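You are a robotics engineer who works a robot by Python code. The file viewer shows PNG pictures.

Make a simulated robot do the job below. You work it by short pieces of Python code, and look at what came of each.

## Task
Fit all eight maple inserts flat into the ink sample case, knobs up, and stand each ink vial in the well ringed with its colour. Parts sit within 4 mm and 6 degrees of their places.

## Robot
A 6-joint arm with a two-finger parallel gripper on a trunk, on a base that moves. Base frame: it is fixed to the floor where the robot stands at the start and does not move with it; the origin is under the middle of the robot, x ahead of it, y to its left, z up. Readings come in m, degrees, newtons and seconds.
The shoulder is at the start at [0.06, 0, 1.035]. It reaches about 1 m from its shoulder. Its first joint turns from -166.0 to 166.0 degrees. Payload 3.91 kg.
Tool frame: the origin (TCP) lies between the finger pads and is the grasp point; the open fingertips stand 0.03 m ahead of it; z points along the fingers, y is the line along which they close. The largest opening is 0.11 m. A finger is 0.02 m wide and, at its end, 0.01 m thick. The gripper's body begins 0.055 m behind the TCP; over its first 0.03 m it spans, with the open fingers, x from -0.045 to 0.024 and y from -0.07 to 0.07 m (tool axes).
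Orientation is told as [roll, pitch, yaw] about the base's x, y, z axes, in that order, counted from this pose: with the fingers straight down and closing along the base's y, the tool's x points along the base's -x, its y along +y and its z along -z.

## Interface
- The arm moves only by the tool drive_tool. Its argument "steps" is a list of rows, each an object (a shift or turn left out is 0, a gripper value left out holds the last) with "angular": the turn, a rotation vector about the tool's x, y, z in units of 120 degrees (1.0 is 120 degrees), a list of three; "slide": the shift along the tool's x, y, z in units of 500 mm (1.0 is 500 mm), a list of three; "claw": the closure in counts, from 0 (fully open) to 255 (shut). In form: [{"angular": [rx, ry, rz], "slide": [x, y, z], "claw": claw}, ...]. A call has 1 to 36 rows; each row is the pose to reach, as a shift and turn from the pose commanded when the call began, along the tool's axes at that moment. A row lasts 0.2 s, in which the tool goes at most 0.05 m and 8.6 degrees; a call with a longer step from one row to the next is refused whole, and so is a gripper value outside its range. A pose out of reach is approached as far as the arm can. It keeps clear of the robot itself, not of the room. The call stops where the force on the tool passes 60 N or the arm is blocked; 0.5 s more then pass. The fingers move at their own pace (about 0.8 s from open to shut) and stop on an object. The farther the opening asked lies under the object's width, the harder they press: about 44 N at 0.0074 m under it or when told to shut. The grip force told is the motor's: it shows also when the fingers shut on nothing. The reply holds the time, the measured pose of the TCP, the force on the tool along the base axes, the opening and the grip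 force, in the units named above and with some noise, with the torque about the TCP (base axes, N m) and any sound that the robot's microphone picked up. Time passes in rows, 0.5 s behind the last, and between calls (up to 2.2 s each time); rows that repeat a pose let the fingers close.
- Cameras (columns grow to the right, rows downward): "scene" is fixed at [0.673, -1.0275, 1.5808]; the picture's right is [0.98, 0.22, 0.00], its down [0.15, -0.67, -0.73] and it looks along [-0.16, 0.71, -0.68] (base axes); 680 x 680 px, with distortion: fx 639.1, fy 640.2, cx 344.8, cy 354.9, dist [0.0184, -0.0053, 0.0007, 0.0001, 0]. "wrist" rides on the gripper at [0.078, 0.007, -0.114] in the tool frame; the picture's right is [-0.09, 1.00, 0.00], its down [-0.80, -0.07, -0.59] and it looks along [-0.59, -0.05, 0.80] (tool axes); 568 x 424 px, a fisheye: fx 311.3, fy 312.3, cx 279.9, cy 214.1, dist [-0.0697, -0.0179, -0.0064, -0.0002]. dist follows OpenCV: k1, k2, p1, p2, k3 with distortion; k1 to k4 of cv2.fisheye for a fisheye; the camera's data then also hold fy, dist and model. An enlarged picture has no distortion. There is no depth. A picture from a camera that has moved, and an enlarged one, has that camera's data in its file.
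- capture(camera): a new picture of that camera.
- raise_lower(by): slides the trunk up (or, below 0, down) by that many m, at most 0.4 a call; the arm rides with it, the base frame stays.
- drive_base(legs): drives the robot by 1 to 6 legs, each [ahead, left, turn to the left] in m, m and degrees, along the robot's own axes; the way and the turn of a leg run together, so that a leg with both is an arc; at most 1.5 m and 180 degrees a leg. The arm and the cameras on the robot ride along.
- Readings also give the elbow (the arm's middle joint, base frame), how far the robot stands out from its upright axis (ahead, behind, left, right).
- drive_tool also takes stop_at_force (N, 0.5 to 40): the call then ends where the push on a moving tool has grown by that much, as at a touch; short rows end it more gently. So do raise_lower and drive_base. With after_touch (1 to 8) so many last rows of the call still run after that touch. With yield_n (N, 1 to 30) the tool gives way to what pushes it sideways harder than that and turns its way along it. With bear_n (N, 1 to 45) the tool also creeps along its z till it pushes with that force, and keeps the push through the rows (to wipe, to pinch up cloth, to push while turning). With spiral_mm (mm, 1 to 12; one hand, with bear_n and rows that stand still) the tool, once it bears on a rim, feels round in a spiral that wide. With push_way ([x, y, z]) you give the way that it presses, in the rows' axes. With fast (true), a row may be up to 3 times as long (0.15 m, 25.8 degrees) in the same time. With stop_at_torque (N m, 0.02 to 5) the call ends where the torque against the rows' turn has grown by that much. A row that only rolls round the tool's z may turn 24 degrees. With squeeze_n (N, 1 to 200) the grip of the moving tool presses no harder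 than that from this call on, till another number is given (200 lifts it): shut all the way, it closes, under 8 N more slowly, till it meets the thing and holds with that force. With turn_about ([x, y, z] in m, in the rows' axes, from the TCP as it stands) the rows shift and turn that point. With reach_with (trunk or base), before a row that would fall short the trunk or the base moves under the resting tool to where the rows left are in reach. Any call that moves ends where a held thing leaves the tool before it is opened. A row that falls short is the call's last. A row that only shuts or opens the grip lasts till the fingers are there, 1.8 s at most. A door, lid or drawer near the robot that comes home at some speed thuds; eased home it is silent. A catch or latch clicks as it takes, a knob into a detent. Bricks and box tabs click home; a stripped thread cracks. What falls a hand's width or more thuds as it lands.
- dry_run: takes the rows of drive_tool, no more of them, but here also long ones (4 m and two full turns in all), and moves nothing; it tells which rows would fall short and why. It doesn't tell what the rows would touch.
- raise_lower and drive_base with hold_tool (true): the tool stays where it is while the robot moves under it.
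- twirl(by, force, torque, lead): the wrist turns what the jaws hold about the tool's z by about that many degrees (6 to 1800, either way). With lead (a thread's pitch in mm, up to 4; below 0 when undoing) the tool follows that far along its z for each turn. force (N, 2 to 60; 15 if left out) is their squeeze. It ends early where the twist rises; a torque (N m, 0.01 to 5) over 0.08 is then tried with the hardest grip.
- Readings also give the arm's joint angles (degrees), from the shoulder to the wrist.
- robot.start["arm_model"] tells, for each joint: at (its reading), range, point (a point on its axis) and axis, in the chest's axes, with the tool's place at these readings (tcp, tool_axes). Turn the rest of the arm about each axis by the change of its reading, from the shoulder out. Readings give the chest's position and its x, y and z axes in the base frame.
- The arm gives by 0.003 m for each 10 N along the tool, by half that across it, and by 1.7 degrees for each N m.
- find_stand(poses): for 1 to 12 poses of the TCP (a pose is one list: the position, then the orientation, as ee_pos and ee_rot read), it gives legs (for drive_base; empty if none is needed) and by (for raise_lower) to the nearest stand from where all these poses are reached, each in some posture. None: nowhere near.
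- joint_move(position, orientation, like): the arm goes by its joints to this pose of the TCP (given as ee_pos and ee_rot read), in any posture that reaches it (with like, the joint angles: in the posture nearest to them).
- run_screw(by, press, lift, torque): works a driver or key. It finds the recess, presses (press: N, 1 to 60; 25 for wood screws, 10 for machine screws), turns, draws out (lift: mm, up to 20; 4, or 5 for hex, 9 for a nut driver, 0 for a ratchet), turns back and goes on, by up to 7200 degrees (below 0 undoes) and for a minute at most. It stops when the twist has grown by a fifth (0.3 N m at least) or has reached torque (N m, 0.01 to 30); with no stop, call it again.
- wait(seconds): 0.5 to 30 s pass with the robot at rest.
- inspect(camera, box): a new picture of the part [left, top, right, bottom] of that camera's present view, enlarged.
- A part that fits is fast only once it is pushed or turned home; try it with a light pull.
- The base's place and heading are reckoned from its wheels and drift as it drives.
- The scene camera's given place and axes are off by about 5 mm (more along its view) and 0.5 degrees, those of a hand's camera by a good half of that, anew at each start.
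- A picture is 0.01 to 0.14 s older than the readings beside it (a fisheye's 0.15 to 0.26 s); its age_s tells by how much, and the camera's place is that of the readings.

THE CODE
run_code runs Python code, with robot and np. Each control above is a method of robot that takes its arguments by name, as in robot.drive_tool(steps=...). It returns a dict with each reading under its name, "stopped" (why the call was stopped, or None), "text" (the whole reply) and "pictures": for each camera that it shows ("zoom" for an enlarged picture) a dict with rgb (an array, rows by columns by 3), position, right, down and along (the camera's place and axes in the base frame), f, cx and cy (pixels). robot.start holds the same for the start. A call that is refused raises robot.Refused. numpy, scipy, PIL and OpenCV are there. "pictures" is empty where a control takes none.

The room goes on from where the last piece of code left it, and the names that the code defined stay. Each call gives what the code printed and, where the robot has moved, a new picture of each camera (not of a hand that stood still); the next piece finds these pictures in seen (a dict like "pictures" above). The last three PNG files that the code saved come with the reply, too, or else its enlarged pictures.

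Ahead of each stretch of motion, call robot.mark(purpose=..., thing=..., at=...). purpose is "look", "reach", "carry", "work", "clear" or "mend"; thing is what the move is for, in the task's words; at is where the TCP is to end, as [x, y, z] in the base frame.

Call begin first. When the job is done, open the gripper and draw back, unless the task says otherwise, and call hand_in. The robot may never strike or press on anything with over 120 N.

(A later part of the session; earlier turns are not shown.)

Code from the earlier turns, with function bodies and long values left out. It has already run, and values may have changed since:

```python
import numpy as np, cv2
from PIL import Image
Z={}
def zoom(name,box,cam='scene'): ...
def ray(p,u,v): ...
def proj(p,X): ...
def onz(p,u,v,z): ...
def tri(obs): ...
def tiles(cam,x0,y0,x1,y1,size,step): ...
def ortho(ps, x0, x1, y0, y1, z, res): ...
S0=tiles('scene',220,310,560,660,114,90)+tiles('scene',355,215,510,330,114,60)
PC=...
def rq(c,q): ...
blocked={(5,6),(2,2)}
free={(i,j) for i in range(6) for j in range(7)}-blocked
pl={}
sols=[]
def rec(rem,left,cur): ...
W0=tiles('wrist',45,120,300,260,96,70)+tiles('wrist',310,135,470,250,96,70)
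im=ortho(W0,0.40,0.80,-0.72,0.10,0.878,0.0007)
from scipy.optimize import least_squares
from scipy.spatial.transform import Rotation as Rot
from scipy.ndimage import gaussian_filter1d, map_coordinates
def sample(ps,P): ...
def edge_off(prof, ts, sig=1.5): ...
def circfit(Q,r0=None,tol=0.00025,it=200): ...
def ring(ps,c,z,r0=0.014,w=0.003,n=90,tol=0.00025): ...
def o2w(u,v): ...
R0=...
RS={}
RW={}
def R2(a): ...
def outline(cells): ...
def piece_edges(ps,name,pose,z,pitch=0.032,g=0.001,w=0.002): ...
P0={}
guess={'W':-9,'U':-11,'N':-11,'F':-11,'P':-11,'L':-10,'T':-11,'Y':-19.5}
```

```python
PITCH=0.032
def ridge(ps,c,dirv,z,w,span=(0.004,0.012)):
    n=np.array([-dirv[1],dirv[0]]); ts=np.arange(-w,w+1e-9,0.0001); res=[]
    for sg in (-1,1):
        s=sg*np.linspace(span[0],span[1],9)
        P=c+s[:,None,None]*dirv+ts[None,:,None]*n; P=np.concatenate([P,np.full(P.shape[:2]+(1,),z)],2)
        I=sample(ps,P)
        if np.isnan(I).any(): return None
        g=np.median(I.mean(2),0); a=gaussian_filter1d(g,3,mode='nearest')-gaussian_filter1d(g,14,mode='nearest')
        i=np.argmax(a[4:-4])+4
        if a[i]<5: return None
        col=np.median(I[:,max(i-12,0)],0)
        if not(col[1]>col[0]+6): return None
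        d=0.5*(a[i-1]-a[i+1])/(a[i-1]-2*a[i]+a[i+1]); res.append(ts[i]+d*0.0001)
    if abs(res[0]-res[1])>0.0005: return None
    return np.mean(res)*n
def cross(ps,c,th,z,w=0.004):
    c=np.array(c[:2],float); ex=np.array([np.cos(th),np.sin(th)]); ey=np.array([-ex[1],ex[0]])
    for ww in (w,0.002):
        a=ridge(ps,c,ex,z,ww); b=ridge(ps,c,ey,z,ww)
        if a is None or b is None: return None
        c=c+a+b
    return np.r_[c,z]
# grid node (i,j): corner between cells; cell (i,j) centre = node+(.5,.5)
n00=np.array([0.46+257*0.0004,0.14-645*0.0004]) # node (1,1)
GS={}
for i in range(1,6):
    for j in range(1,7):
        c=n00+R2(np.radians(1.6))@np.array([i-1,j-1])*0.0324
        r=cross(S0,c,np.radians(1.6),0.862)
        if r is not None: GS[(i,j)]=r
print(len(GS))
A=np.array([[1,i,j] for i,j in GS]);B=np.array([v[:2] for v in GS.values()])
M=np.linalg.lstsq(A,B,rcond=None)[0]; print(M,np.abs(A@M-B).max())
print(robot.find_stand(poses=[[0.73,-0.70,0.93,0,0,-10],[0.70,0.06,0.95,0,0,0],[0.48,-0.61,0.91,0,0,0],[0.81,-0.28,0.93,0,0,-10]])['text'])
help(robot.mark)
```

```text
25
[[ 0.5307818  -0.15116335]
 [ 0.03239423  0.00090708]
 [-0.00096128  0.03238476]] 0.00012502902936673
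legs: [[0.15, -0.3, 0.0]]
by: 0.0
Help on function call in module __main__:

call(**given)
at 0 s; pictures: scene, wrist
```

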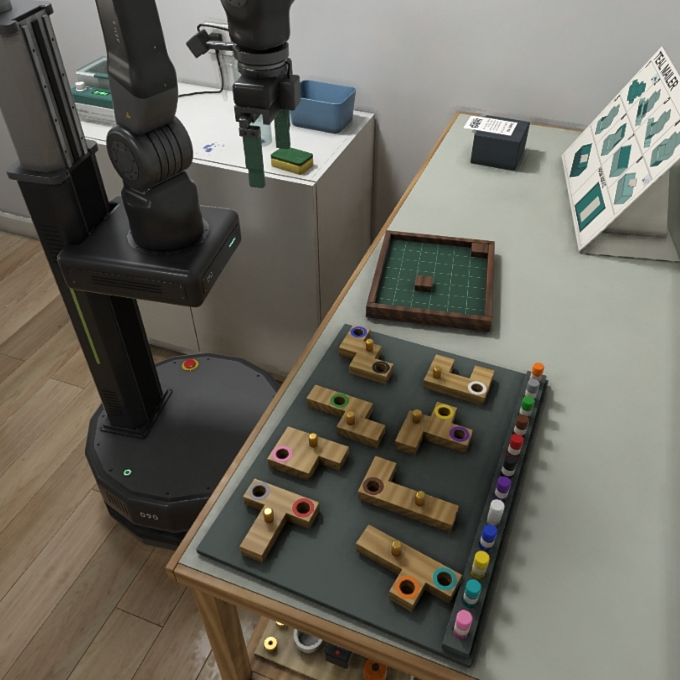

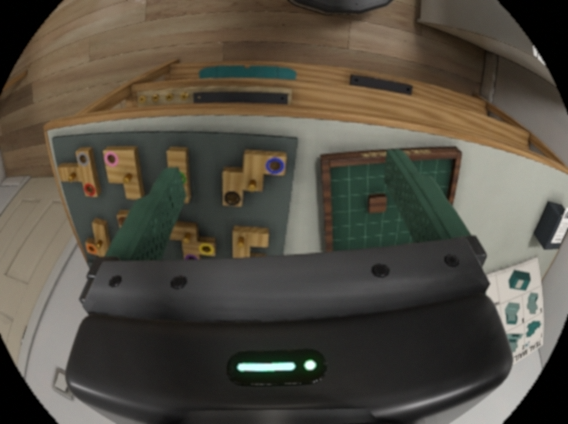

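```python
FLIP=np.diag([-1.,1,-1])
def eeR(rot): return Rot.from_euler('xyz',rot,degrees=True).as_matrix()@FLIP
def yawR(y): return eeR([0,0,y])
def row(p0,R0,p,R,claw=None):
    d={'slide':list(map(float,R0.T@(np.array(p)-p0)/0.5)),'angular':list(map(float,Rot.from_matrix(R0.T@R).as_rotvec()/np.radians(120)))}
    if claw is not None: d['claw']=int(round(claw))
    return d
p0=np.array(robot.start['ee_pos']);R0_=eeR(robot.start['ee_rot'])
for dist in (0.70,0.74,0.78):
  for z in (0.91,1.0):
    p=np.array([0.06+dist*np.cos(0.55),-dist*np.sin(0.55),z])
    print(dist,z,robot.dry_run(steps=[row(p0,R0_,p,yawR(-10))])['text'])
sc=robot.start['pictures']['scene']
for uv in [(176,570),(300,366),(460,113)]: print(onz(sc,*uv,0.855))
w=robot.start['pictures']['wrist']
for uv in [(48,124),(300,116),(500,140)]: print('w',onz(w,*uv,0.855))
# wrist-view measurements
for n in R0:
    best=None
    for dx in (-0.004,0.):
        r=ring(W0,RS[n][0][:2]+[dx,-0.003],0.878,w=0.0035,tol=0.0004)
        if r and (best is None or r[2]>best[2]): best=r
    print(n,best); RW[n]=best
```

```text
0.7 0.91 every row is in reach
0.7 1.0 every row is in reach
0.74 0.91 every row is in reach
0.74 1.0 every row is in reach
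0.78 0.91 every row is in reach
0.78 1.0 would fall short: row 1 (row 1: joint 3 at its end (1 is at the shoulder); short by 0.007 m and 0.0 degrees; the last pose is in reach with the trunk moved by 0.05 m; with reach_with the robot looks for a place from which the rows are in reach)
[ 0.38744367 -0.68998307  0.855     ]
[ 0.44010195 -0.31354912  0.855     ]
[0.60571572 0.75158052 0.855     ]
w [ 0.37040346 -0.6682947   0.855     ]
w [ 0.44711892 -0.19882021  0.855     ]
w [0.48517955 0.18869781 0.855     ]
blue (array([ 0.51596099, -0.24165029,  0.878     ]), np.float64(0.013917991350508734), np.float64(1.0), np.float64(2.6393803549744894e-05))
black (array([ 0.56782315, -0.31599458,  0.878     ]), np.float64(0.013924345149019015), np.float64(1.0), np.float64(3.815131300738388e-05))
white None
green (array([ 0.52087413, -0.40050425,  0.878     ]), np.float64(0.014954122833711652), np.float64(0.4888888888888889), np.float64(0.00019269590453314933))
yellow (array([ 0.67534364, -0.3859128 ,  0.878     ]), np.float64(0.013972201999802633), np.float64(1.0), np.float64(0.00010218307319808959))
purple (array([ 0.70106087, -0.42297382,  0.878     ]), np.float64(0.013920702846312154), np.float64(0.5), np.float64(4.791379060907565e-05))
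pink (array([ 0.46741114, -0.51397083,  0.878     ]), np.float64(0.014032315499639337), np.float64(1.0), np.float64(0.00011009216605335859))
brown (array([ 0.59959627, -0.53701707,  0.878     ]), np.float64(0.014006835917862502), np.float64(0.45555555555555555), np.float64(6.507790293630926e-05))
grey (array([ 0.45581834, -0.57881609,  0.878     ]), np.float64(0.014013998236320796), np.float64(0.9444444444444444), np.float64(8.463027899636244e-05))
red (array([ 0.51879566, -0.58994872,  0.878     ]), np.float64(0.013770490978554753), np.float64(1.0), np.float64(8.40088360433889e-05))
teal None
orange (array([ 0.66661184, -0.66823262,  0.878     ]), np.float64(0.012612405319693975), np.float64(0.7111111111111111), np.float64(0.0002144249993420791))
at 0 s; pictures: scene, wrist
```

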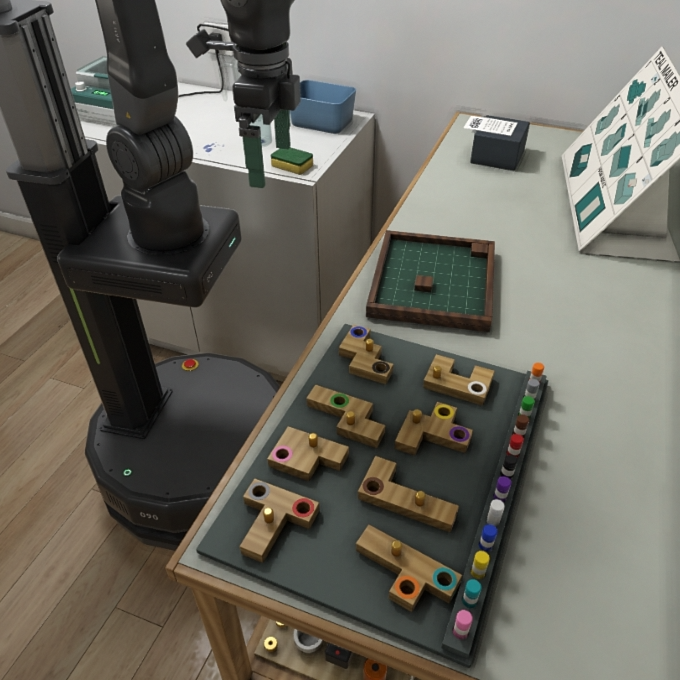

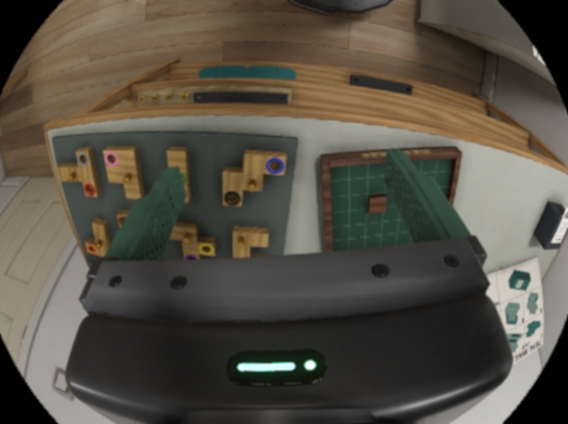

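```python
GW={}
for (i,j),v in GS.items():
    for off in ([-0.006,-0.005],[-0.008,-0.009]):
        r=cross(W0,v[:2]+off,np.radians(1.6),0.862,w=0.006)
        if r is not None: GW[(i,j)]=r; print((i,j),(r-v)[:2].round(4)); break
robot.mark(purpose='reach',thing='maple inserts (stand within reach of mat, rack and case)',at=[0.423,-0.533,1.179])
r=robot.drive_base(legs=[[0.045,-0.31,0]])
print(r['text'])
```

```text
(1, 1) [-0.005  -0.0072]
(1, 2) [-0.0054 -0.0073]
(1, 6) [-0.0066 -0.0072]
(2, 1) [-0.0051 -0.0068]
(3, 1) [-0.005  -0.0065]
(4, 1) [-0.0051 -0.006 ]
(4, 2) [-0.0055 -0.0061]
(4, 3) [-0.0058 -0.0061]
(4, 4) [-0.0061 -0.0061]
(5, 1) [-0.0052 -0.0057]
(5, 2) [-0.0056 -0.0057]
(5, 3) [-0.0059 -0.0058]
(5, 4) [-0.0062 -0.0058]
t: 2.4
ee_pos: [0.4226, -0.5386, 1.1773]
ee_rot: [0.1, -0.1, 0.0]
contact_force: [-0.6, -0.2, 0.0]
torque: [-0.03, -0.04, -0.02]
finger_gap: 0.1099
grip_force: 0.1
joint angles: [25.4, 10.4, 0.0, 85.0, 0.0, 84.6, -25.4]
elbow: [0.1305, -0.328, 1.4662]
trunk travel left (down, up): [-0.45, 0.09]
robot x, y, heading: [0.0443, -0.3181, -0.0]
stands out: [0.45, 0.28, 0.28, 0.294]
chest position: [0.0448, -0.3161, 1.0344]
chest axes: [[1.0, 0.002, -0.0004], [-0.002, 1.0, 0.0006], [0.0004, -0.0006, 1.0]]
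at 2 s; pictures: scene, wrist
```

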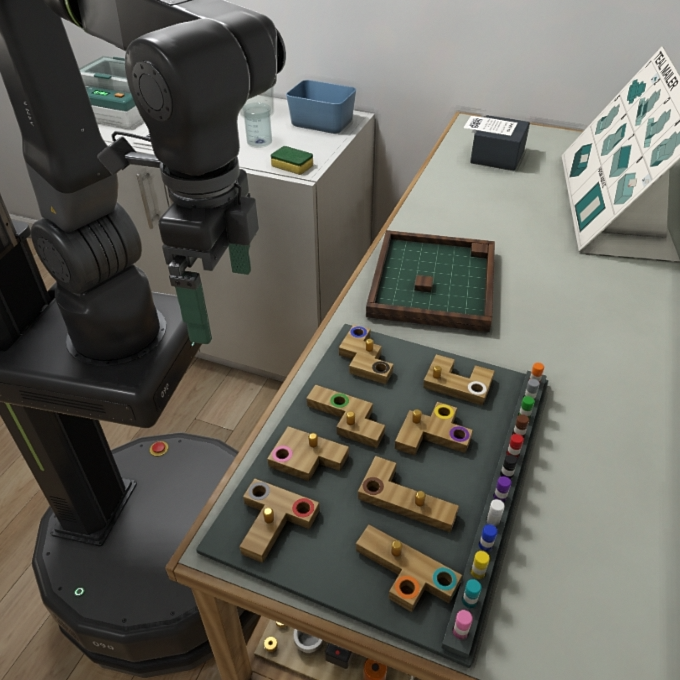

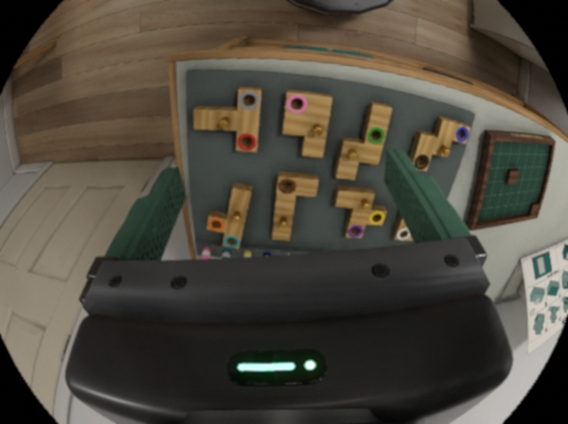

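```python
print(seen['wrist']['position'],seen['wrist']['right'],seen['wrist']['along'])
for k in range(4):
    c=robot.capture(camera='wrist'); p=c['pictures']['wrist']; print(p['position'],p['right'],p['along'],c.keys(),c['text'])
W1=tiles('wrist',185,75,480,260,96,70)+tiles('wrist',465,120,560,230,96,40)
print([tuple(p['position']) for p in W1][:3])
im=ortho(W1,0.40,0.80,-0.72,0.10,0.878,0.0007)
Image.fromarray(im).save('o1.png')
```

```text
[ 0.3449 -0.5292  1.2915] [0.0875 0.9962 0.0025] [ 0.5926 -0.05   -0.8039]
[ 0.3449 -0.5292  1.2915] [0.0875 0.9962 0.0025] [ 0.5926 -0.05   -0.8039] dict_keys(['stopped', 'text', 'taken', 'pictures']) taken
[ 0.3449 -0.5292  1.2915] [0.0875 0.9962 0.0025] [ 0.5926 -0.05   -0.8039] dict_keys(['stopped', 'text', 'taken', 'pictures']) taken
[ 0.3449 -0.5292  1.2915] [0.0875 0.9962 0.0025] [ 0.5926 -0.05   -0.8039] dict_keys(['stopped', 'text', 'taken', 'pictures']) taken
[ 0.3449 -0.5292  1.2915] [0.0875 0.9962 0.0025] [ 0.5926 -0.05   -0.8039] dict_keys(['stopped', 'text', 'taken', 'pictures']) taken
[(np.float64(0.3449), np.float64(-0.5292), np.float64(1.2915)), (np.float64(0.3449), np.float64(-0.5292), np.float64(1.2915)), (np.float64(0.3449), np.float64(-0.5292), np.float64(1.2915))]
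at 2 s; pictures: o1.png
```

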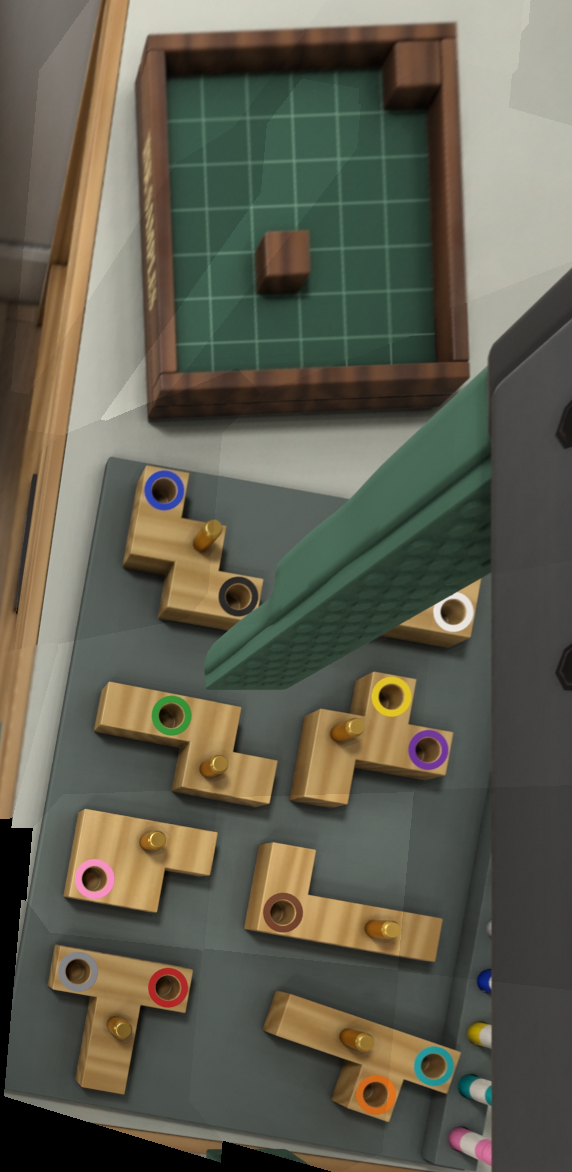

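```python
def camR(p):
    M=np.array([p['right'],p['down'],p['along']],float).T; U,_,Vt=np.linalg.svd(M); return U@Vt
def rv(v): return Rot.from_rotvec(v).as_matrix()
def setcam(ps,pos,Rc):
    return [dict(p,position=np.array(pos),right=Rc[:,0],down=Rc[:,1],along=Rc[:,2]) for p in ps]
def bearing(p,X):
    d=camR(p).T@(np.array(X)-np.array(p['position'])); return d/np.linalg.norm(d)
OWN={c:n for n,d in PC.items() for c in d['wells']}
# nominal mount
w=robot.start['pictures']['wrist']; Rt=eeR(robot.start['ee_rot'])
print(Rt.T@camR(w), Rt.T@(w['position']-np.array(robot.start['ee_pos'])))
MR=Rt.T@camR(w); MP=np.array([0.078,0.007,-0.114])
VIEWS=[]
def addview(name,cam,ps,obs,epoch=1,**kw):
    global VIEWS
    VIEWS=[v for v in VIEWS if v['name']!=name]
    v=dict(name=name,cam=cam,pos=np.array(ps[0]['position'],float),R=camR(ps[0]),obs=obs,epoch=epoch,**kw); VIEWS.append(v); return v
addview('S0','scene',S0,[(('ring',n,'mat'),bearing(S0[0],r[0])) for n,r in RS.items()]+[(('node',)+k,bearing(S0[0],v)) for k,v in GS.items()],0)
addview('W0','wrist',W0,[(('ring',n,'mat'),bearing(W0[0],RW[n][0])) for n in ['blue','black','yellow','pink','grey','red']]+[(('node',)+k,bearing(W0[0],v)) for k,v in GW.items()],0)
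obs=[]
for n in R0:
    r=ring(W1,RS[n][0][:2]+[-0.005,-0.005],0.878,w=0.003,tol=0.0003); print(n,r)
    if r and r[2]>0.75 and abs(r[1]-0.014)<0.0004: obs.append((('ring',n,'mat'),bearing(W1[0],r[0])))
for (i,j),v in GS.items():
    r=cross(W1,v[:2]+[-0.007,0.002],np.radians(1.6),0.862,w=0.007)
    if r is not None: print((i,j),(r-v)[:2].round(4)); obs.append((('node',i,j),bearing(W1[0],r)))
addview('W1','wrist',W1,obs)
PAR={'scene':np.zeros(6),'mount':np.zeros(6),'odo':np.zeros(3),'zt':np.array([0.878]),'zf':np.array([0.866]),'pitch':np.array([0.032]),'case':np.array([0.5308,-0.1512,np.radians(1.6)])}
for n in PC: PAR[('mat',n)]=P0[n].copy()
def feat(P,f):
    pt=P['pitch'][0]
    if f[0]=='node':
        c=P['case']; return np.r_[c[:2]+R2(c[2])@np.array(f[1:3])*pt,P['zf'][0]]
    if f[0]=='ring':
        n=OWN[f[1]]; c=P[(f[2],n)]; z=P['zt'][0] if f[2]=='mat' else P['zc'][0]
        return np.r_[c[:2]+R2(c[2])@np.array(PC[n]['wells'][f[1]])*pt,z]
    if f[0]=='pt': return P[f]
def vpose(P,v,own=True):
    if v['cam']=='scene':
        pos=v['pos']+P['scene'][:3]; R=rv(P['scene'][3:])@v['R']
    else:
        Rt=v['R']@MR.T; pt=v['pos']-Rt@MP
        d=P.get(('v',v['name']),np.zeros(6)) if own else np.zeros(6)
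        pt=pt+d[:3]; Rt=rv(d[3:])@Rt
        pos=pt+Rt@(MP+P['mount'][:3]); R=Rt@rv(P['mount'][3:])@MR
    if v['epoch']==0:
        Q=rv([0,0,P['odo'][2]]); pos=Q@pos+np.r_[P['odo'][:2],0]; R=Q@R
    return pos,R
SIGV=np.r_[[0.0006]*3,[np.radians(0.08)]*3]
EXTRA=[]
def BA(verbose=True):
    for v in VIEWS:
        if v['cam']=='wrist': PAR.setdefault(('v',v['name']),np.zeros(6))
    keys=list(PAR); x0=np.concatenate([PAR[k] for k in keys]); idx=np.cumsum([0]+[len(PAR[k]) for k in keys])
    un=lambda x:{k:x[idx[i]:idx[i+1]] for i,k in enumerate(keys)}
    def vres(P,v,cache):
        pos,R=vpose(P,v)
        if not v['obs']: return np.zeros((0,3)),np.zeros(0)
        X=np.array([cache[f] if f in cache else cache.setdefault(f,feat(P,f)) for f,b in v['obs']]); B=np.array([b for f,b in v['obs']])
        D=(X-pos)@R; L=np.linalg.norm(D,axis=1)
        return D-B*L[:,None],L
    def f(x):
        P=un(x); out=[]; cache={}
        for v in VIEWS:
            e,L=vres(P,v,cache); e=(e/(0.00004+L*(0.00006 if v['cam']=='scene' else 0.0002))[:,None]).ravel()
            out.append(e/(1+(e/3)**2)**0.25)
            if v['cam']=='wrist': out.append(P[('v',v['name'])]/SIGV)
        out+= [P['scene']/np.r_[[0.006]*3,[0.008]*3],P['mount']/np.r_[[0.003]*3,[0.005]*3],P['odo']/[0.006,0.006,0.008],(P['pitch']-0.032)/0.0002,(x-x0)/0.1]
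        for g in EXTRA: out.append(g(P))
        return np.concatenate(out)
    s=least_squares(f,x0,x_scale=0.001,method='lm'); P=un(s.x)
    for k in keys: PAR[k]=P[k].copy()
    sd=un(np.sqrt(np.diag(np.linalg.inv(s.jac.T@s.jac))))
    if verbose:
        for k in ['scene','mount','odo','zt','zf','zc','pitch','case']:
            if k in PAR: print(k,(PAR[k]*1e3).round(2),'+-',(sd[k]*1e3).round(2))
        for v in VIEWS:
            e,L=vres(PAR,v,{})
            if len(e): print(v['name'],len(e),'rms %.3f max %.3f'%(np.sqrt((e**2).sum(1).mean())*1e3,np.linalg.norm(e,axis=1).max()*1e3),(PAR.get(('v',v['name']),np.zeros(0))*1e3).round(2))
    return sd
np.set_printoptions(suppress=True,linewidth=160)
sd=BA()
for n in PC: print(n,PAR[('mat',n)][:2],np.degrees(PAR[('mat',n)][2]))
```

```text
[[-8.53656744e-02 -8.02672992e-01 -5.90278553e-01]
 [ 9.96349621e-01 -6.89898939e-02 -5.02775049e-02]
 [-3.66859464e-04 -5.92415786e-01  8.05632300e-01]] [ 0.07741284  0.00706455 -0.11443529]
blue (array([ 0.51466621, -0.24295391,  0.878     ]), np.float64(0.013859414072153069), np.float64(1.0), np.float64(4.054572716298671e-05))
black (array([ 0.56659195, -0.31728981,  0.878     ]), np.float64(0.013916595944141812), np.float64(1.0), np.float64(8.712894604943382e-05))
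white (array([ 0.71709025, -0.32791245,  0.878     ]), np.float64(0.014064378699065067), np.float64(0.7888888888888889), np.float64(8.38264606517959e-05))
green (array([ 0.51977184, -0.4006095 ,  0.878     ]), np.float64(0.013933134376921842), np.float64(1.0), np.float64(3.59686972822952e-05))
yellow (array([ 0.67377496, -0.38733132,  0.878     ]), np.float64(0.013953277118291946), np.float64(1.0), np.float64(8.115053065404716e-05))
purple (array([ 0.69951449, -0.42461536,  0.878     ]), np.float64(0.01392921756745977), np.float64(1.0), np.float64(4.930987141012841e-05))
pink (array([ 0.46587658, -0.51493172,  0.878     ]), np.float64(0.01389152737664079), np.float64(1.0), np.float64(3.267165223047336e-05))
brown (array([ 0.59778088, -0.53848101,  0.878     ]), np.float64(0.013918667297256701), np.float64(1.0), np.float64(3.467708505989362e-05))
grey (array([ 0.45437366, -0.57983496,  0.878     ]), np.float64(0.01394557065930927), np.float64(1.0), np.float64(5.295651256915146e-05))
red (array([ 0.51731975, -0.591061  ,  0.878     ]), np.float64(0.013886290228408107), np.float64(1.0), np.float64(4.6019247051101264e-05))
teal (array([ 0.70339784, -0.64602489,  0.878     ]), np.float64(0.013833249811834808), np.float64(1.0), np.float64(4.779358402329115e-05))
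orange (array([ 0.66290666, -0.66601649,  0.878     ]), np.float64(0.013955462975533269), np.float64(0.9111111111111111), np.float64(5.362059256180768e-05))
(5, 4) [-0.0071 -0.0049]
(5, 5) [-0.0074 -0.0049]
scene [-1.03  0.45 -2.16 -0.55 -0.85  8.15] +- [3.86 4.15 2.94 0.48 0.53 3.72]
mount [-0.31 -0.05 -0.54  2.15 -0.53  2.88] +- [2.76 2.79 2.7  1.07 1.25 3.66]
odo [ 0.11 -2.38 -0.65] +- [1.64 1.81 1.91]
zt [880.14] +- [3.47]
zf [866.24] +- [3.51]
pitch [32.06] +- [0.15]
case [ 524.76 -163.55   36.94] +- [3.41 3.68 3.88]
S0 37 rms 0.094 max 0.181 []
W0 19 rms 0.113 max 0.245 [ 0.01 -0.03 -0.74  0.73 -0.42 -0.18]
W1 14 rms 0.113 max 0.239 [ 0.    0.03  0.76 -0.9   0.39 -0.04]
W [ 0.54107712 -0.28274404] -10.287027235180119
U [ 0.65384866 -0.31855043] -11.029871000636343
N [ 0.54536626 -0.44027604] -10.977894886509041
F [ 0.63630887 -0.41560756] -10.335945162704624
P [ 0.50370585 -0.49109585] -10.989817667038851
L [ 0.6608772 -0.5514604] -9.97378923310655
T [ 0.48017494 -0.61849253] -10.32343004990339
Y [ 0.64258441 -0.62732092] -18.97503723382354
at 2 s; pictures: none, as the robot has not moved
```

```python
def toolcam(ps):
    return setcam(ps,MP+PAR['mount'][:3],rv(PAR['mount'][3:])@MR)
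def draw(p,segs,name,col=(255,0,0)):
    im=p['rgb'].copy()
    for s in segs:
        uv=proj(p,np.array(s)); cv2.polylines(im,[np.round(uv*16).astype(np.int32)],False,col,1,cv2.LINE_AA,4)
    Image.fromarray(im).save(name+'.png')
fa=robot.inspect(camera='wrist',box=[100,150,210,260])['pictures']['zoom']
fb=robot.inspect(camera='wrist',box=[370,135,480,245])['pictures']['zoom']
for p,nm,s in ((fa,'a',-1),(fb,'b',1)):
    q=toolcam([p])[0]
    draw(q,[[[0.01,s*0.055,-0.03],[0.01,s*0.055,0.03],[-0.01,s*0.055,0.03],[-0.01,s*0.055,-0.03]],[[0.01,s*0.055,0.03],[0.01,s*0.065,0.03],[0.01,s*0.065,0.0]]],nm)
zoom('c',[150,240,270,360])
```

```text
c (680, 680, 3) {'position': array([ 0.673 , -1.0275,  1.5808]), 'right': array([0.9764, 0.2162, 0.    ]), 'down': array([ 0.1479, -0.668 , -0.7294]), 'along': array([-0.1577,  0.7121, -0.6841]), 'f': 3628.6, 'cx': 1104.3, 'cy': 651.0, 'age_s': 0.097}
at 2 s; pictures: a.png, b.png, c.png
```

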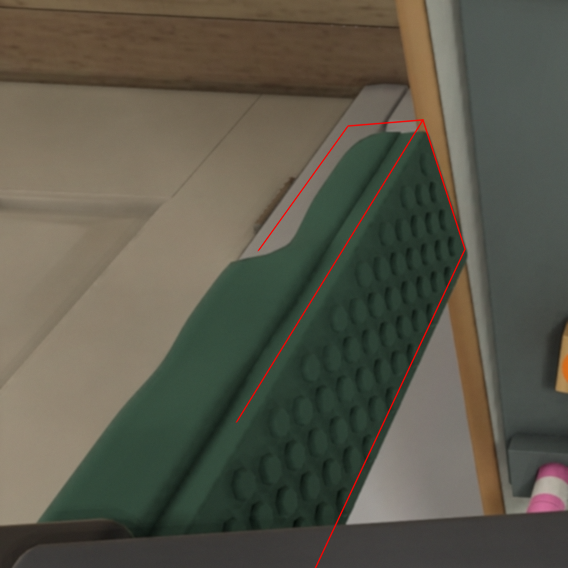

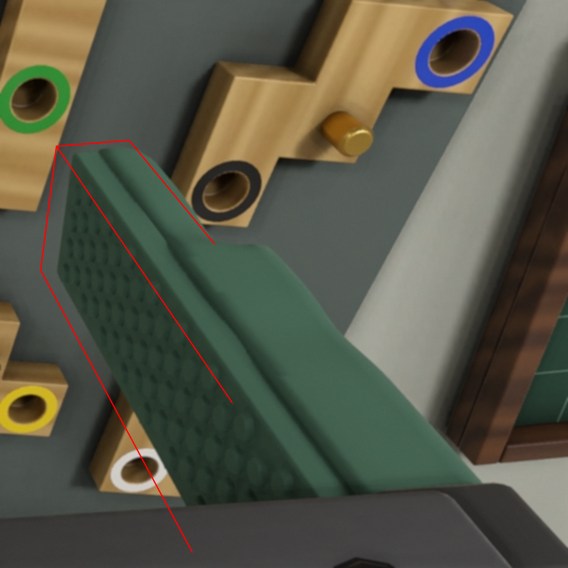

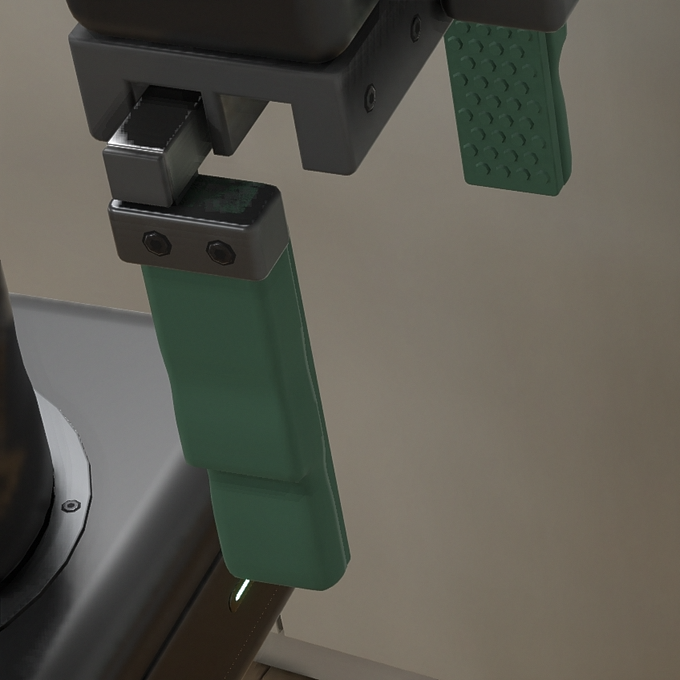

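```python
def bear_uv(p,u,v):
    d=np.array([(u-p['cx'])/p['f'],(v-p['cy'])/p['f'],1]); return d/np.linalg.norm(d)
FT=[((1,-1),bear_uv(fa,426,131)),((-1,-1),bear_uv(fa,467,252)),((1,1),bear_uv(fb,73,155)),((-1,1),bear_uv(fb,57,272))]
PAR['fing']=np.array([0.0095,0.0553,0.03])
def fres(P):
    pos=MP+P['mount'][:3]; R=rv(P['mount'][3:])@MR; out=[]
    for (sx,sy),b in FT:
        D=R.T@(P['fing']*[sx,sy,1]-pos); out.append((D-b*np.linalg.norm(D))/0.0003)
    out.append((P['fing']-[0.0096,0.0553,0.0298])/[0.0005,0.0004,0.0005])
    return np.concatenate(out)
EXTRA[:]=[fres]
sd=BA(); print(PAR['fing'],fres(PAR).round(1))
def V(name): return [v for v in VIEWS if v['name']==name][0]
def cal(ps,name): return setcam(ps,*vpose(PAR,V(name)))
S0c=cal(S0,'S0'); W1c=cal(W1,'W1')
zt=PAR['zt'][0]
def circ(c,z,r,n=40):
    a=np.linspace(0,2*np.pi,n+1); return np.c_[c[0]+r*np.cos(a),c[1]+r*np.sin(a),np.full(n+1,z)]
def poly(name,pose,z,g=0.0008,pitch=0.032):
    S=set(PC[name]['cells']); segs=[]
    for c,n in outline(PC[name]['cells']):
        t=np.array([-n[1],n[0]]); e=[]
        for s in (-1,1):
            a=tuple((c+s*t).astype(int)); b=tuple((c+s*t+n).astype(int))
            l=pitch/2-g if a not in S else (pitch/2+g if b in S else pitch/2)
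            e.append(np.r_[pose[:2]+R2(pose[2])@(c*pitch+n*(pitch/2-g)+s*l*t),z])
        segs.append(e)
    return segs
a=cal([Z['a']],'S0')[0]; W_=PAR[('mat','W')]
draw(a,poly('W',W_,zt)+poly('W',W_,zt-0.018)+[circ(W_,zt,0.006),circ(W_,zt+0.022,0.0045)],'a')
c=cal([Z['case']],'S0')[0]
def casept(i,j,z,dx=0,dy=0): 
    k=PAR['case']; return np.r_[k[:2]+R2(k[2])@(np.array([i,j])*PAR['pitch'][0]+[dx,dy]),z]
zf=PAR['zf'][0]; g=0.0008
draw(c,[[casept(0,0,z,-g,-g),casept(6,0,z,g,-g),casept(6,7,z,g,g),casept(0,7,z,-g,g),casept(0,0,z,-g,-g)] for z in (zf,zf+0.018)]+[[casept(2,2,z,g,g),casept(3,2,z,-g,g),casept(3,3,z,-g,-g),casept(2,3,z,g,-g),casept(2,2,z,g,g)] for z in (zf+0.018,)],'b')
```

```text
scene [-1.24 -0.67 -3.99 -0.57 -0.85  8.05] +- [2.71 3.64 1.79 0.48 0.53 2.59]
mount [-0.3  -1.43  1.23  2.19 -0.54  3.02] +- [0.59 0.32 1.09 1.06 1.25 2.34]
odo [ 0.17 -2.49 -0.68] +- [1.4  1.75 1.91]
zt [878.53] +- [2.18]
zf [864.63] +- [2.23]
pitch [32.05] +- [0.14]
case [ 524.74 -165.09   36.81] +- [1.55 1.74 2.71]
S0 37 rms 0.094 max 0.179 []
W0 19 rms 0.113 max 0.245 [ 0.01 -0.02 -0.73  0.76 -0.42 -0.15]
W1 14 rms 0.113 max 0.240 [-0.    0.02  0.77 -0.87  0.39 -0.03]
[0.00937299 0.05542792 0.02973803] [ 0.3 -0.2  0.1 -0.2  0.2 -0.1 -0.  -0.   0.  -0.1  0.   0.  -0.5  0.3 -0.1]
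at 2 s; pictures: a.png, b.png
```

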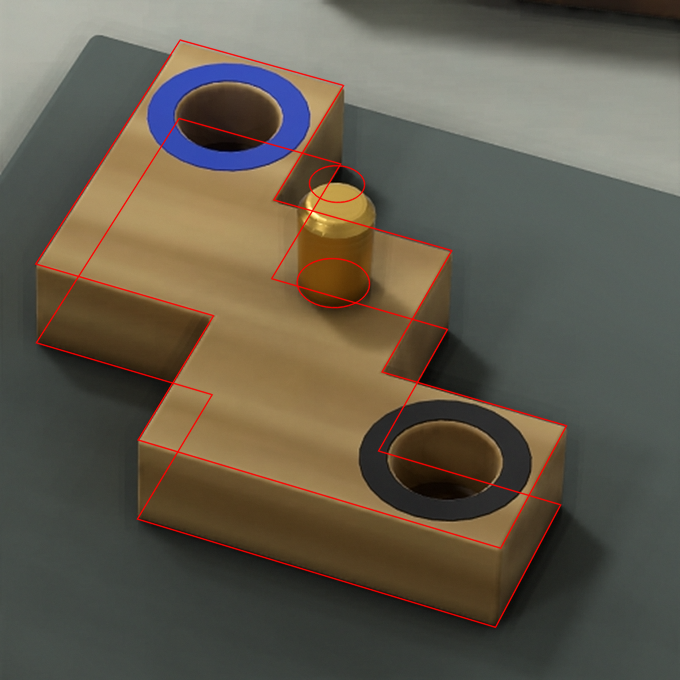

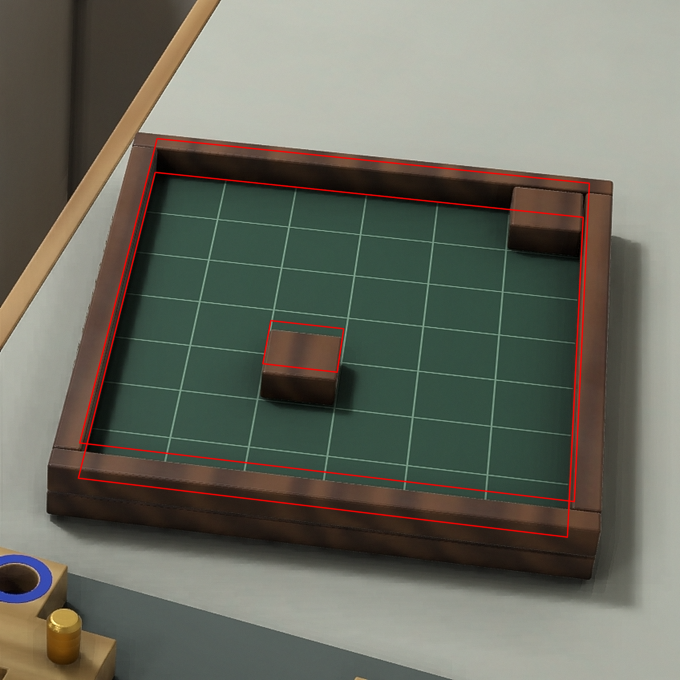

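```python
TH=0.018; GAP=0.0008; RHO=0.0006
def hit(o,P,boxes):
    # boxes: (centre,R,half). True where the segment o->P is blocked
    out=np.zeros(len(P),bool)
    for c,R,h in boxes:
        a=(o-c)@R; d=(P-o)@R; d=np.where(abs(d)<1e-12,1e-12,d)
        t1=(-np.array(h)-a)/d; t2=(np.array(h)-a)/d
        tn=np.minimum(t1,t2).max(1); tf=np.maximum(t1,t2).min(1)
        out|=(tn<tf)&(tf>0)&(tn<1)
    return out
def handboxes(pt,Rt,gap):
    B=[]
    for s in (-1,1):
        B.append((pt+Rt@[0,s*(gap/2+0.005),0.0155],Rt,[0.0115,0.0065,0.016]))
        B.append((pt+Rt@[0,s*(gap/2+0.008),-0.025],Rt,[0.0115,0.0095,0.033]))
    B.append((pt+Rt@[-0.011,0,-0.075],Rt,[0.036,0.075,0.0215]))
    return B
def pieceboxes(n,t,R,shrink=0.0012):
    B=[(t+R@[c[0]*PITCH,c[1]*PITCH,-TH/2],R,[0.0152-shrink,0.0152-shrink,TH/2-shrink]) for c in PC[n]['cells']]
    S=set(PC[n]['cells'])
    for c in S:
        for d in ((1,0),(0,1)):
            if (c[0]+d[0],c[1]+d[1]) in S: B.append((t+R@[(c[0]+d[0]/2)*PITCH,(c[1]+d[1]/2)*PITCH,-TH/2],R,[0.0152-shrink,0.0152-shrink,TH/2-shrink]))
    B.append((t+R@[0,0,0.009],R,[0.007,0.007,0.010]))
    return B
def piece_model(n,o,bottom=True):
    # o camera in piece frame. returns points, tangents, outward hint, rounded flag
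    L=[];T=[];N=[];F=[]
    for c,nn in outline(PC[n]['cells']):
        t=np.array([-nn[1],nn[0]]); base=c*PITCH+nn*(PITCH/2-GAP)
        facing=(o[:2]-base)@nn>0
        if facing and not bottom: continue
        for s in np.linspace(-0.012,0.012,9):
            L.append(np.r_[base+s*t,-TH if facing else 0]);T.append(np.r_[t,0]);N.append(np.r_[nn,-1 if facing else 1]);F.append(2 if facing else 1)
    for col,c in PC[n]['wells'].items():
        for a in np.linspace(0,2*np.pi,40,endpoint=False):
            d=np.array([np.cos(a),np.sin(a)]); L.append(np.r_[np.array(c)*PITCH+0.01395*d,0.0]);T.append([-d[1],d[0],0]);N.append(np.r_[d,0]);F.append(0)
    return map(np.array,(L,T,N,F))
def fit_piece(sets,n,t,R,prior,occ=(),ws=(0.002,0.001,0.0006),bottom=True,dbg=None):
    t0=np.array(t,float);R0=R.copy(); x=np.zeros(6)
    for w in ws:
        t=t0+x[:3]; R=rv(x[3:])@R0; LL=[];MM=[];QQ=[];SS=[];II=[]
        for k,ps in enumerate(sets):
            o=np.array(ps[0]['position']); L,T,N,F=piece_model(n,R.T@(o-t),bottom)
            P=t+L@R.T; T=T@R.T; N=N@R.T; D=P-o; dist=np.linalg.norm(D,axis=1); D/=dist[:,None]
            M=np.cross(T,D); M/=np.linalg.norm(M,axis=1)[:,None]; M*=np.sign((M*N).sum(1))[:,None]
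            ok=~hit(o,P+M*0.0002-D*0.0005,pieceboxes(n,t,R)+list(occ))
            ww=np.where(F==0,min(w,0.0012),w)
            ts=np.linspace(-1,1,int(2*w/0.00008)+1)
            prof=sample(ps,P[:,None,:]+M[:,None,:]*(ww[:,None]*ts)[:,:,None])
            off,st=edge_off(prof,ts,2); ok&=(st>1.5)&(abs(off)<0.85); off=off*ww
            Ml=M@R; bias=np.where(F>0,RHO*(np.abs(Ml).sum(1)-1),0)
            Q=P+M*(off+bias)[:,None]
            LL.append(L[ok]);MM.append(M[ok]);QQ.append(Q[ok]);SS.append(np.choose(F,[0.0001,0.00015,0.0003])[ok]);II.append(np.c_[np.full(ok.sum(),k),F[ok]])
        L,M,Q,S,I=map(np.concatenate,(LL,MM,QQ,SS,II))
        raw=lambda x:((t0+x[:3]+L@(rv(x[3:])@R0).T-Q)*M).sum(1)
        def f(x):
            e=raw(x)/S; c=max(1.5,w/0.0006)
            return np.r_[np.sign(e)*c*np.sqrt(np.log1p((e/c)**2))*0.5,x/prior]
        s=least_squares(f,x,x_scale=0.001); x=s.x
    e=raw(x); sd=np.sqrt(np.diag(np.linalg.inv(s.jac.T@s.jac)))
    info=' '.join('v%d/%s n%d med%.2f mad%.2f;'%(k,'RTB'[fl],m.sum(),np.median(e[m])*1e3,np.median(abs(e[m]))*1e3) for k in range(len(sets)) for fl in range(3) for m in [(I[:,0]==k)&(I[:,1]==fl)] if m.any())
    if dbg:
        p,k,nm=dbg; im=p['rgb'].copy()
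        for uv,ee in zip(proj(p,Q[I[:,0]==k]),e[I[:,0]==k]): cv2.circle(im,tuple(int(round(a)) for a in uv),1,(0,255,0) if abs(ee)<0.0003 else (255,0,0),-1)
        Image.fromarray(im).save(nm+'.png')
    return t0+x[:3],rv(x[3:])@R0,sd,info
def toolpose(v):
    pos,R=vpose(PAR,v); Rt=R@(rv(PAR['mount'][3:])@MR).T; return pos-Rt@(MP+PAR['mount'][:3]),Rt
def eul(R): return Rot.from_matrix(R).as_euler('xyz',degrees=True)
hb=handboxes(*toolpose(V('W1')),0.11)
MAT={}
for n in PC:
    k=PAR[('mat',n)]
    t,R,sd,info=fit_piece([S0c,W1c],n,np.r_[k[:2],zt],rv([0,0,k[2]]),np.r_[.01,.01,.001,1e-5,1e-5,.1],hb,bottom=False)
    print(n,(t*1e3).round(2),eul(R).round(2),((t[:2]-k[:2])*1e3).round(2),np.degrees(k[2]).round(2),info); MAT[n]=np.radians(eul(R)[2])
```

```text
W [ 541.03 -284.33  878.65] [ -0.    -0.   -10.26] [-0.   -0.09] -10.29 v0/R n80 med0.01 mad0.08; v0/T n48 med-0.02 mad0.04; v1/R n60 med0.08 mad0.10; v1/T n37 med-0.11 mad0.11;
U [ 653.69 -320.65  878.16] [ -0.    -0.   -10.18] [-0.07 -0.6 ] -11.04 v0/R n40 med0.03 mad0.03; v0/T n54 med0.04 mad0.05; v1/R n6 med-0.01 mad0.05;
N [ 545.23 -441.57  878.5 ] [ -0.     0.   -11.01] [-0.08  0.14] -10.98 v0/R n40 med-0.00 mad0.05; v0/T n54 med0.01 mad0.05; v1/R n40 med0.06 mad0.08; v1/T n53 med-0.11 mad0.11;
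F [ 636.3  -417.06  878.57] [ -0.     0.   -10.33] [0.08 0.01] -10.34 v0/R n80 med0.05 mad0.07; v0/T n49 med-0.02 mad0.04; v1/R n80 med0.06 mad0.07; v1/T n49 med-0.13 mad0.13;
P [ 503.28 -492.1   878.5 ] [ -0.    -0.   -10.28] [-0.36  0.41] -10.99 v0/R n40 med0.20 mad0.20; v0/T n40 med0.01 mad0.02; v1/R n40 med0.08 mad0.08; v1/T n45 med-0.03 mad0.04;
L [ 660.63 -553.03  878.52] [  0.     0.   -10.15] [-0.13 -0.16] -9.97 v0/R n40 med-0.01 mad0.02; v0/T n49 med0.02 mad0.09; v1/R n40 med0.05 mad0.05; v1/T n54 med-0.08 mad0.08;
T [ 480.14 -619.85  878.57] [  0.    0.  -10.3] [0.03 0.02] -10.33 v0/R n80 med-0.04 mad0.06; v0/T n54 med-0.05 mad0.05; v1/R n80 med0.05 mad0.06; v1/T n54 med-0.09 mad0.09;
Y [ 642.6  -628.71  878.56] [ -0.     0.   -19.07] [0.13 0.01] -18.98 v0/R n80 med-0.01 mad0.05; v0/T n49 med0.01 mad0.03; v1/R n71 med0.05 mad0.08; v1/T n78 med-0.26 mad0.26;
at 2 s; pictures: none, as the robot has not moved
```

```python
for n in PC: PAR[('mat',n)][2]=MAT[n]
MATP={}
EXTRA[:]=[fres,lambda P:np.array([(P[('mat',n)][2]-P[('mat','W')][2]-(MAT[n]-MAT['W']))/0.001 for n in 'UNPL'])]
sd=BA(False)
class St: pass
st=St(); st.p,st.R=toolpose(V('W1')); st.claw=0; st.last=None
LOG=[]
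def claw_of(gap): return 255*(1-gap/0.11)
def send(rows,pend,Rend,claw=None,**kw):
    r=robot.drive_tool(steps=rows,**kw); st.last=r
    if r['stopped']:
        print('STOPPED',r['stopped']); st.p=np.array(r['ee_pos']); st.R=eeR(r['ee_rot'])
    else: st.p=np.array(pend,float); st.R=Rend.copy()
    if claw is not None: st.claw=claw
    LOG.append((st.p.copy(),st.R.copy(),r['ee_pos'],r['ee_rot'],r['joint angles']))
    print('t',r['t'],'pos',r['ee_pos'],'aim',st.p.round(4),'rot',r['ee_rot'],'F',r['contact_force'],'T',r['torque'],'gap',r['finger_gap'],'grip',r['grip_force'],[l for l in r['text'].split('\n') if l.split(':')[0] not in ('t','ee_pos','ee_rot','contact_force','torque','finger_gap','grip_force','joint angles','elbow','trunk travel left (down, up)','robot x, y, heading','stands out','chest position','chest axes')])
    return r
def yaw_of(R): return eul(R@FLIP)[2]
def plan(p1,R1,zsafe=None,up=0.0,down=0.0,claw=None,vmax=0.042,wmax=8.0,acc=0.012,clawspan=(0.15,0.7)):
    """flowing path: straight up by `up`, arc over at zsafe, straight down by `down`."""
    p0,R0=st.p,st.R; p1=np.array(p1,float)
    a=p0+[0,0,up]; b=p1+[0,0,down]
    u=np.linspace(0,1,300)[:,None]
    if zsafe is None:
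        c1=a+(b-a)*0.33; c2=b+[0,0,0.4*max(a[2]-b[2],0.02)]
        mid=(1-u)**3*a+3*u*(1-u)**2*c1+3*u*u*(1-u)*c2+u**3*b
    else:
        h=b[:2]-a[:2]; Lh=np.linalg.norm(h); e=np.r_[h/Lh,0]; rr=min(0.06,Lh/2.01)
        A=np.r_[a[:2],zsafe]; B=np.r_[b[:2],zsafe]; q=lambda x,y,z:(1-u)**2*x+2*u*(1-u)*y+u*u*z
        mid=np.vstack([q(a,A,A+e*rr),(A+e*rr)*(1-u)+(B-e*rr)*u,q(B-e*rr,B,b)])
    P=np.vstack([p0*(1-u)+a*u,mid,b*(1-u)+p1*u])
    sm=np.r_[0,np.cumsum(np.linalg.norm(np.diff(mid,axis=0),axis=1))]; sm/=sm[-1]
    k=0.15; w=np.minimum(1,np.minimum(sm,1-sm)/k)+1e-9; fr=np.r_[0,np.cumsum((w[1:]+w[:-1])/2*np.diff(sm))]; fr/=fr[-1]
    fr=np.r_[np.zeros(300),fr,np.ones(300)]
    y0,y1=yaw_of(R0),yaw_of(R1); dy=y1-y0
    ds=np.maximum(np.linalg.norm(np.diff(P,axis=0),axis=1),np.abs(np.diff(fr)*dy)*vmax/wmax)+1e-12
    s=np.r_[0,np.cumsum(ds)]; Lt=s[-1]
    sg=np.linspace(0,Lt,2000); v=np.minimum(vmax,np.sqrt(2*acc*np.minimum(sg,Lt-sg))+1e-3)
    tt=np.r_[0,np.cumsum(np.diff(sg)/((v[1:]+v[:-1])/2))]; n=int(np.ceil(tt[-1]))
    sk=np.interp(np.arange(1,n+1)/n*tt[-1],tt,sg); rows=[]
    T0=rv([0,0,-np.radians(y0)])@R0; T1=rv([0,0,-np.radians(y1)])@R1; dT=Rot.from_matrix(T1@T0.T).as_rotvec()
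    for q_ in sk:
        p=np.array([np.interp(q_,s,P[:,i]) for i in range(3)]); f=np.interp(q_,s,fr)
        R=rv([0,0,np.radians(y0+dy*f)])@rv(dT*f)@T0
        c=None if claw is None else st.claw+(claw-st.claw)*np.clip((f-clawspan[0])/(clawspan[1]-clawspan[0]),0,1)
        rows.append(row(p0,R0,p,R,c))
    return rows
def go(p1,R1,claw=None,**kw):
    rows=plan(p1,R1,claw=claw,**kw); assert len(rows)<=36,len(rows)
    d=robot.dry_run(steps=rows)['text']; assert d.startswith('every row'),d
    return send(rows,p1,R1,claw)
GRIPZ=0.033
k=PAR[('mat','T')]; zt=PAR['zt'][0]
robot.mark(purpose='reach',thing='maple insert T (grey and red wells), by its knob',at=[float(k[0]),float(k[1]),float(zt+GRIPZ)])
r=go([k[0],k[1],zt+GRIPZ+0.028],yawR(80),claw=claw_of(0.030),down=0.01)
```

```text
t 6.4 pos [0.4783, -0.6193, 0.9391] aim [ 0.4801 -0.6199  0.9395] rot [0.4, -0.1, 80.2] F [0.6, 0.8, 0.5] T [-0.02, 0.01, 0.02] gap 0.0301 grip 0.1 ["joints allow a turn about the tool's z of: [280.0, -60.0]"]
at 6 s; pictures: scene, wrist
```

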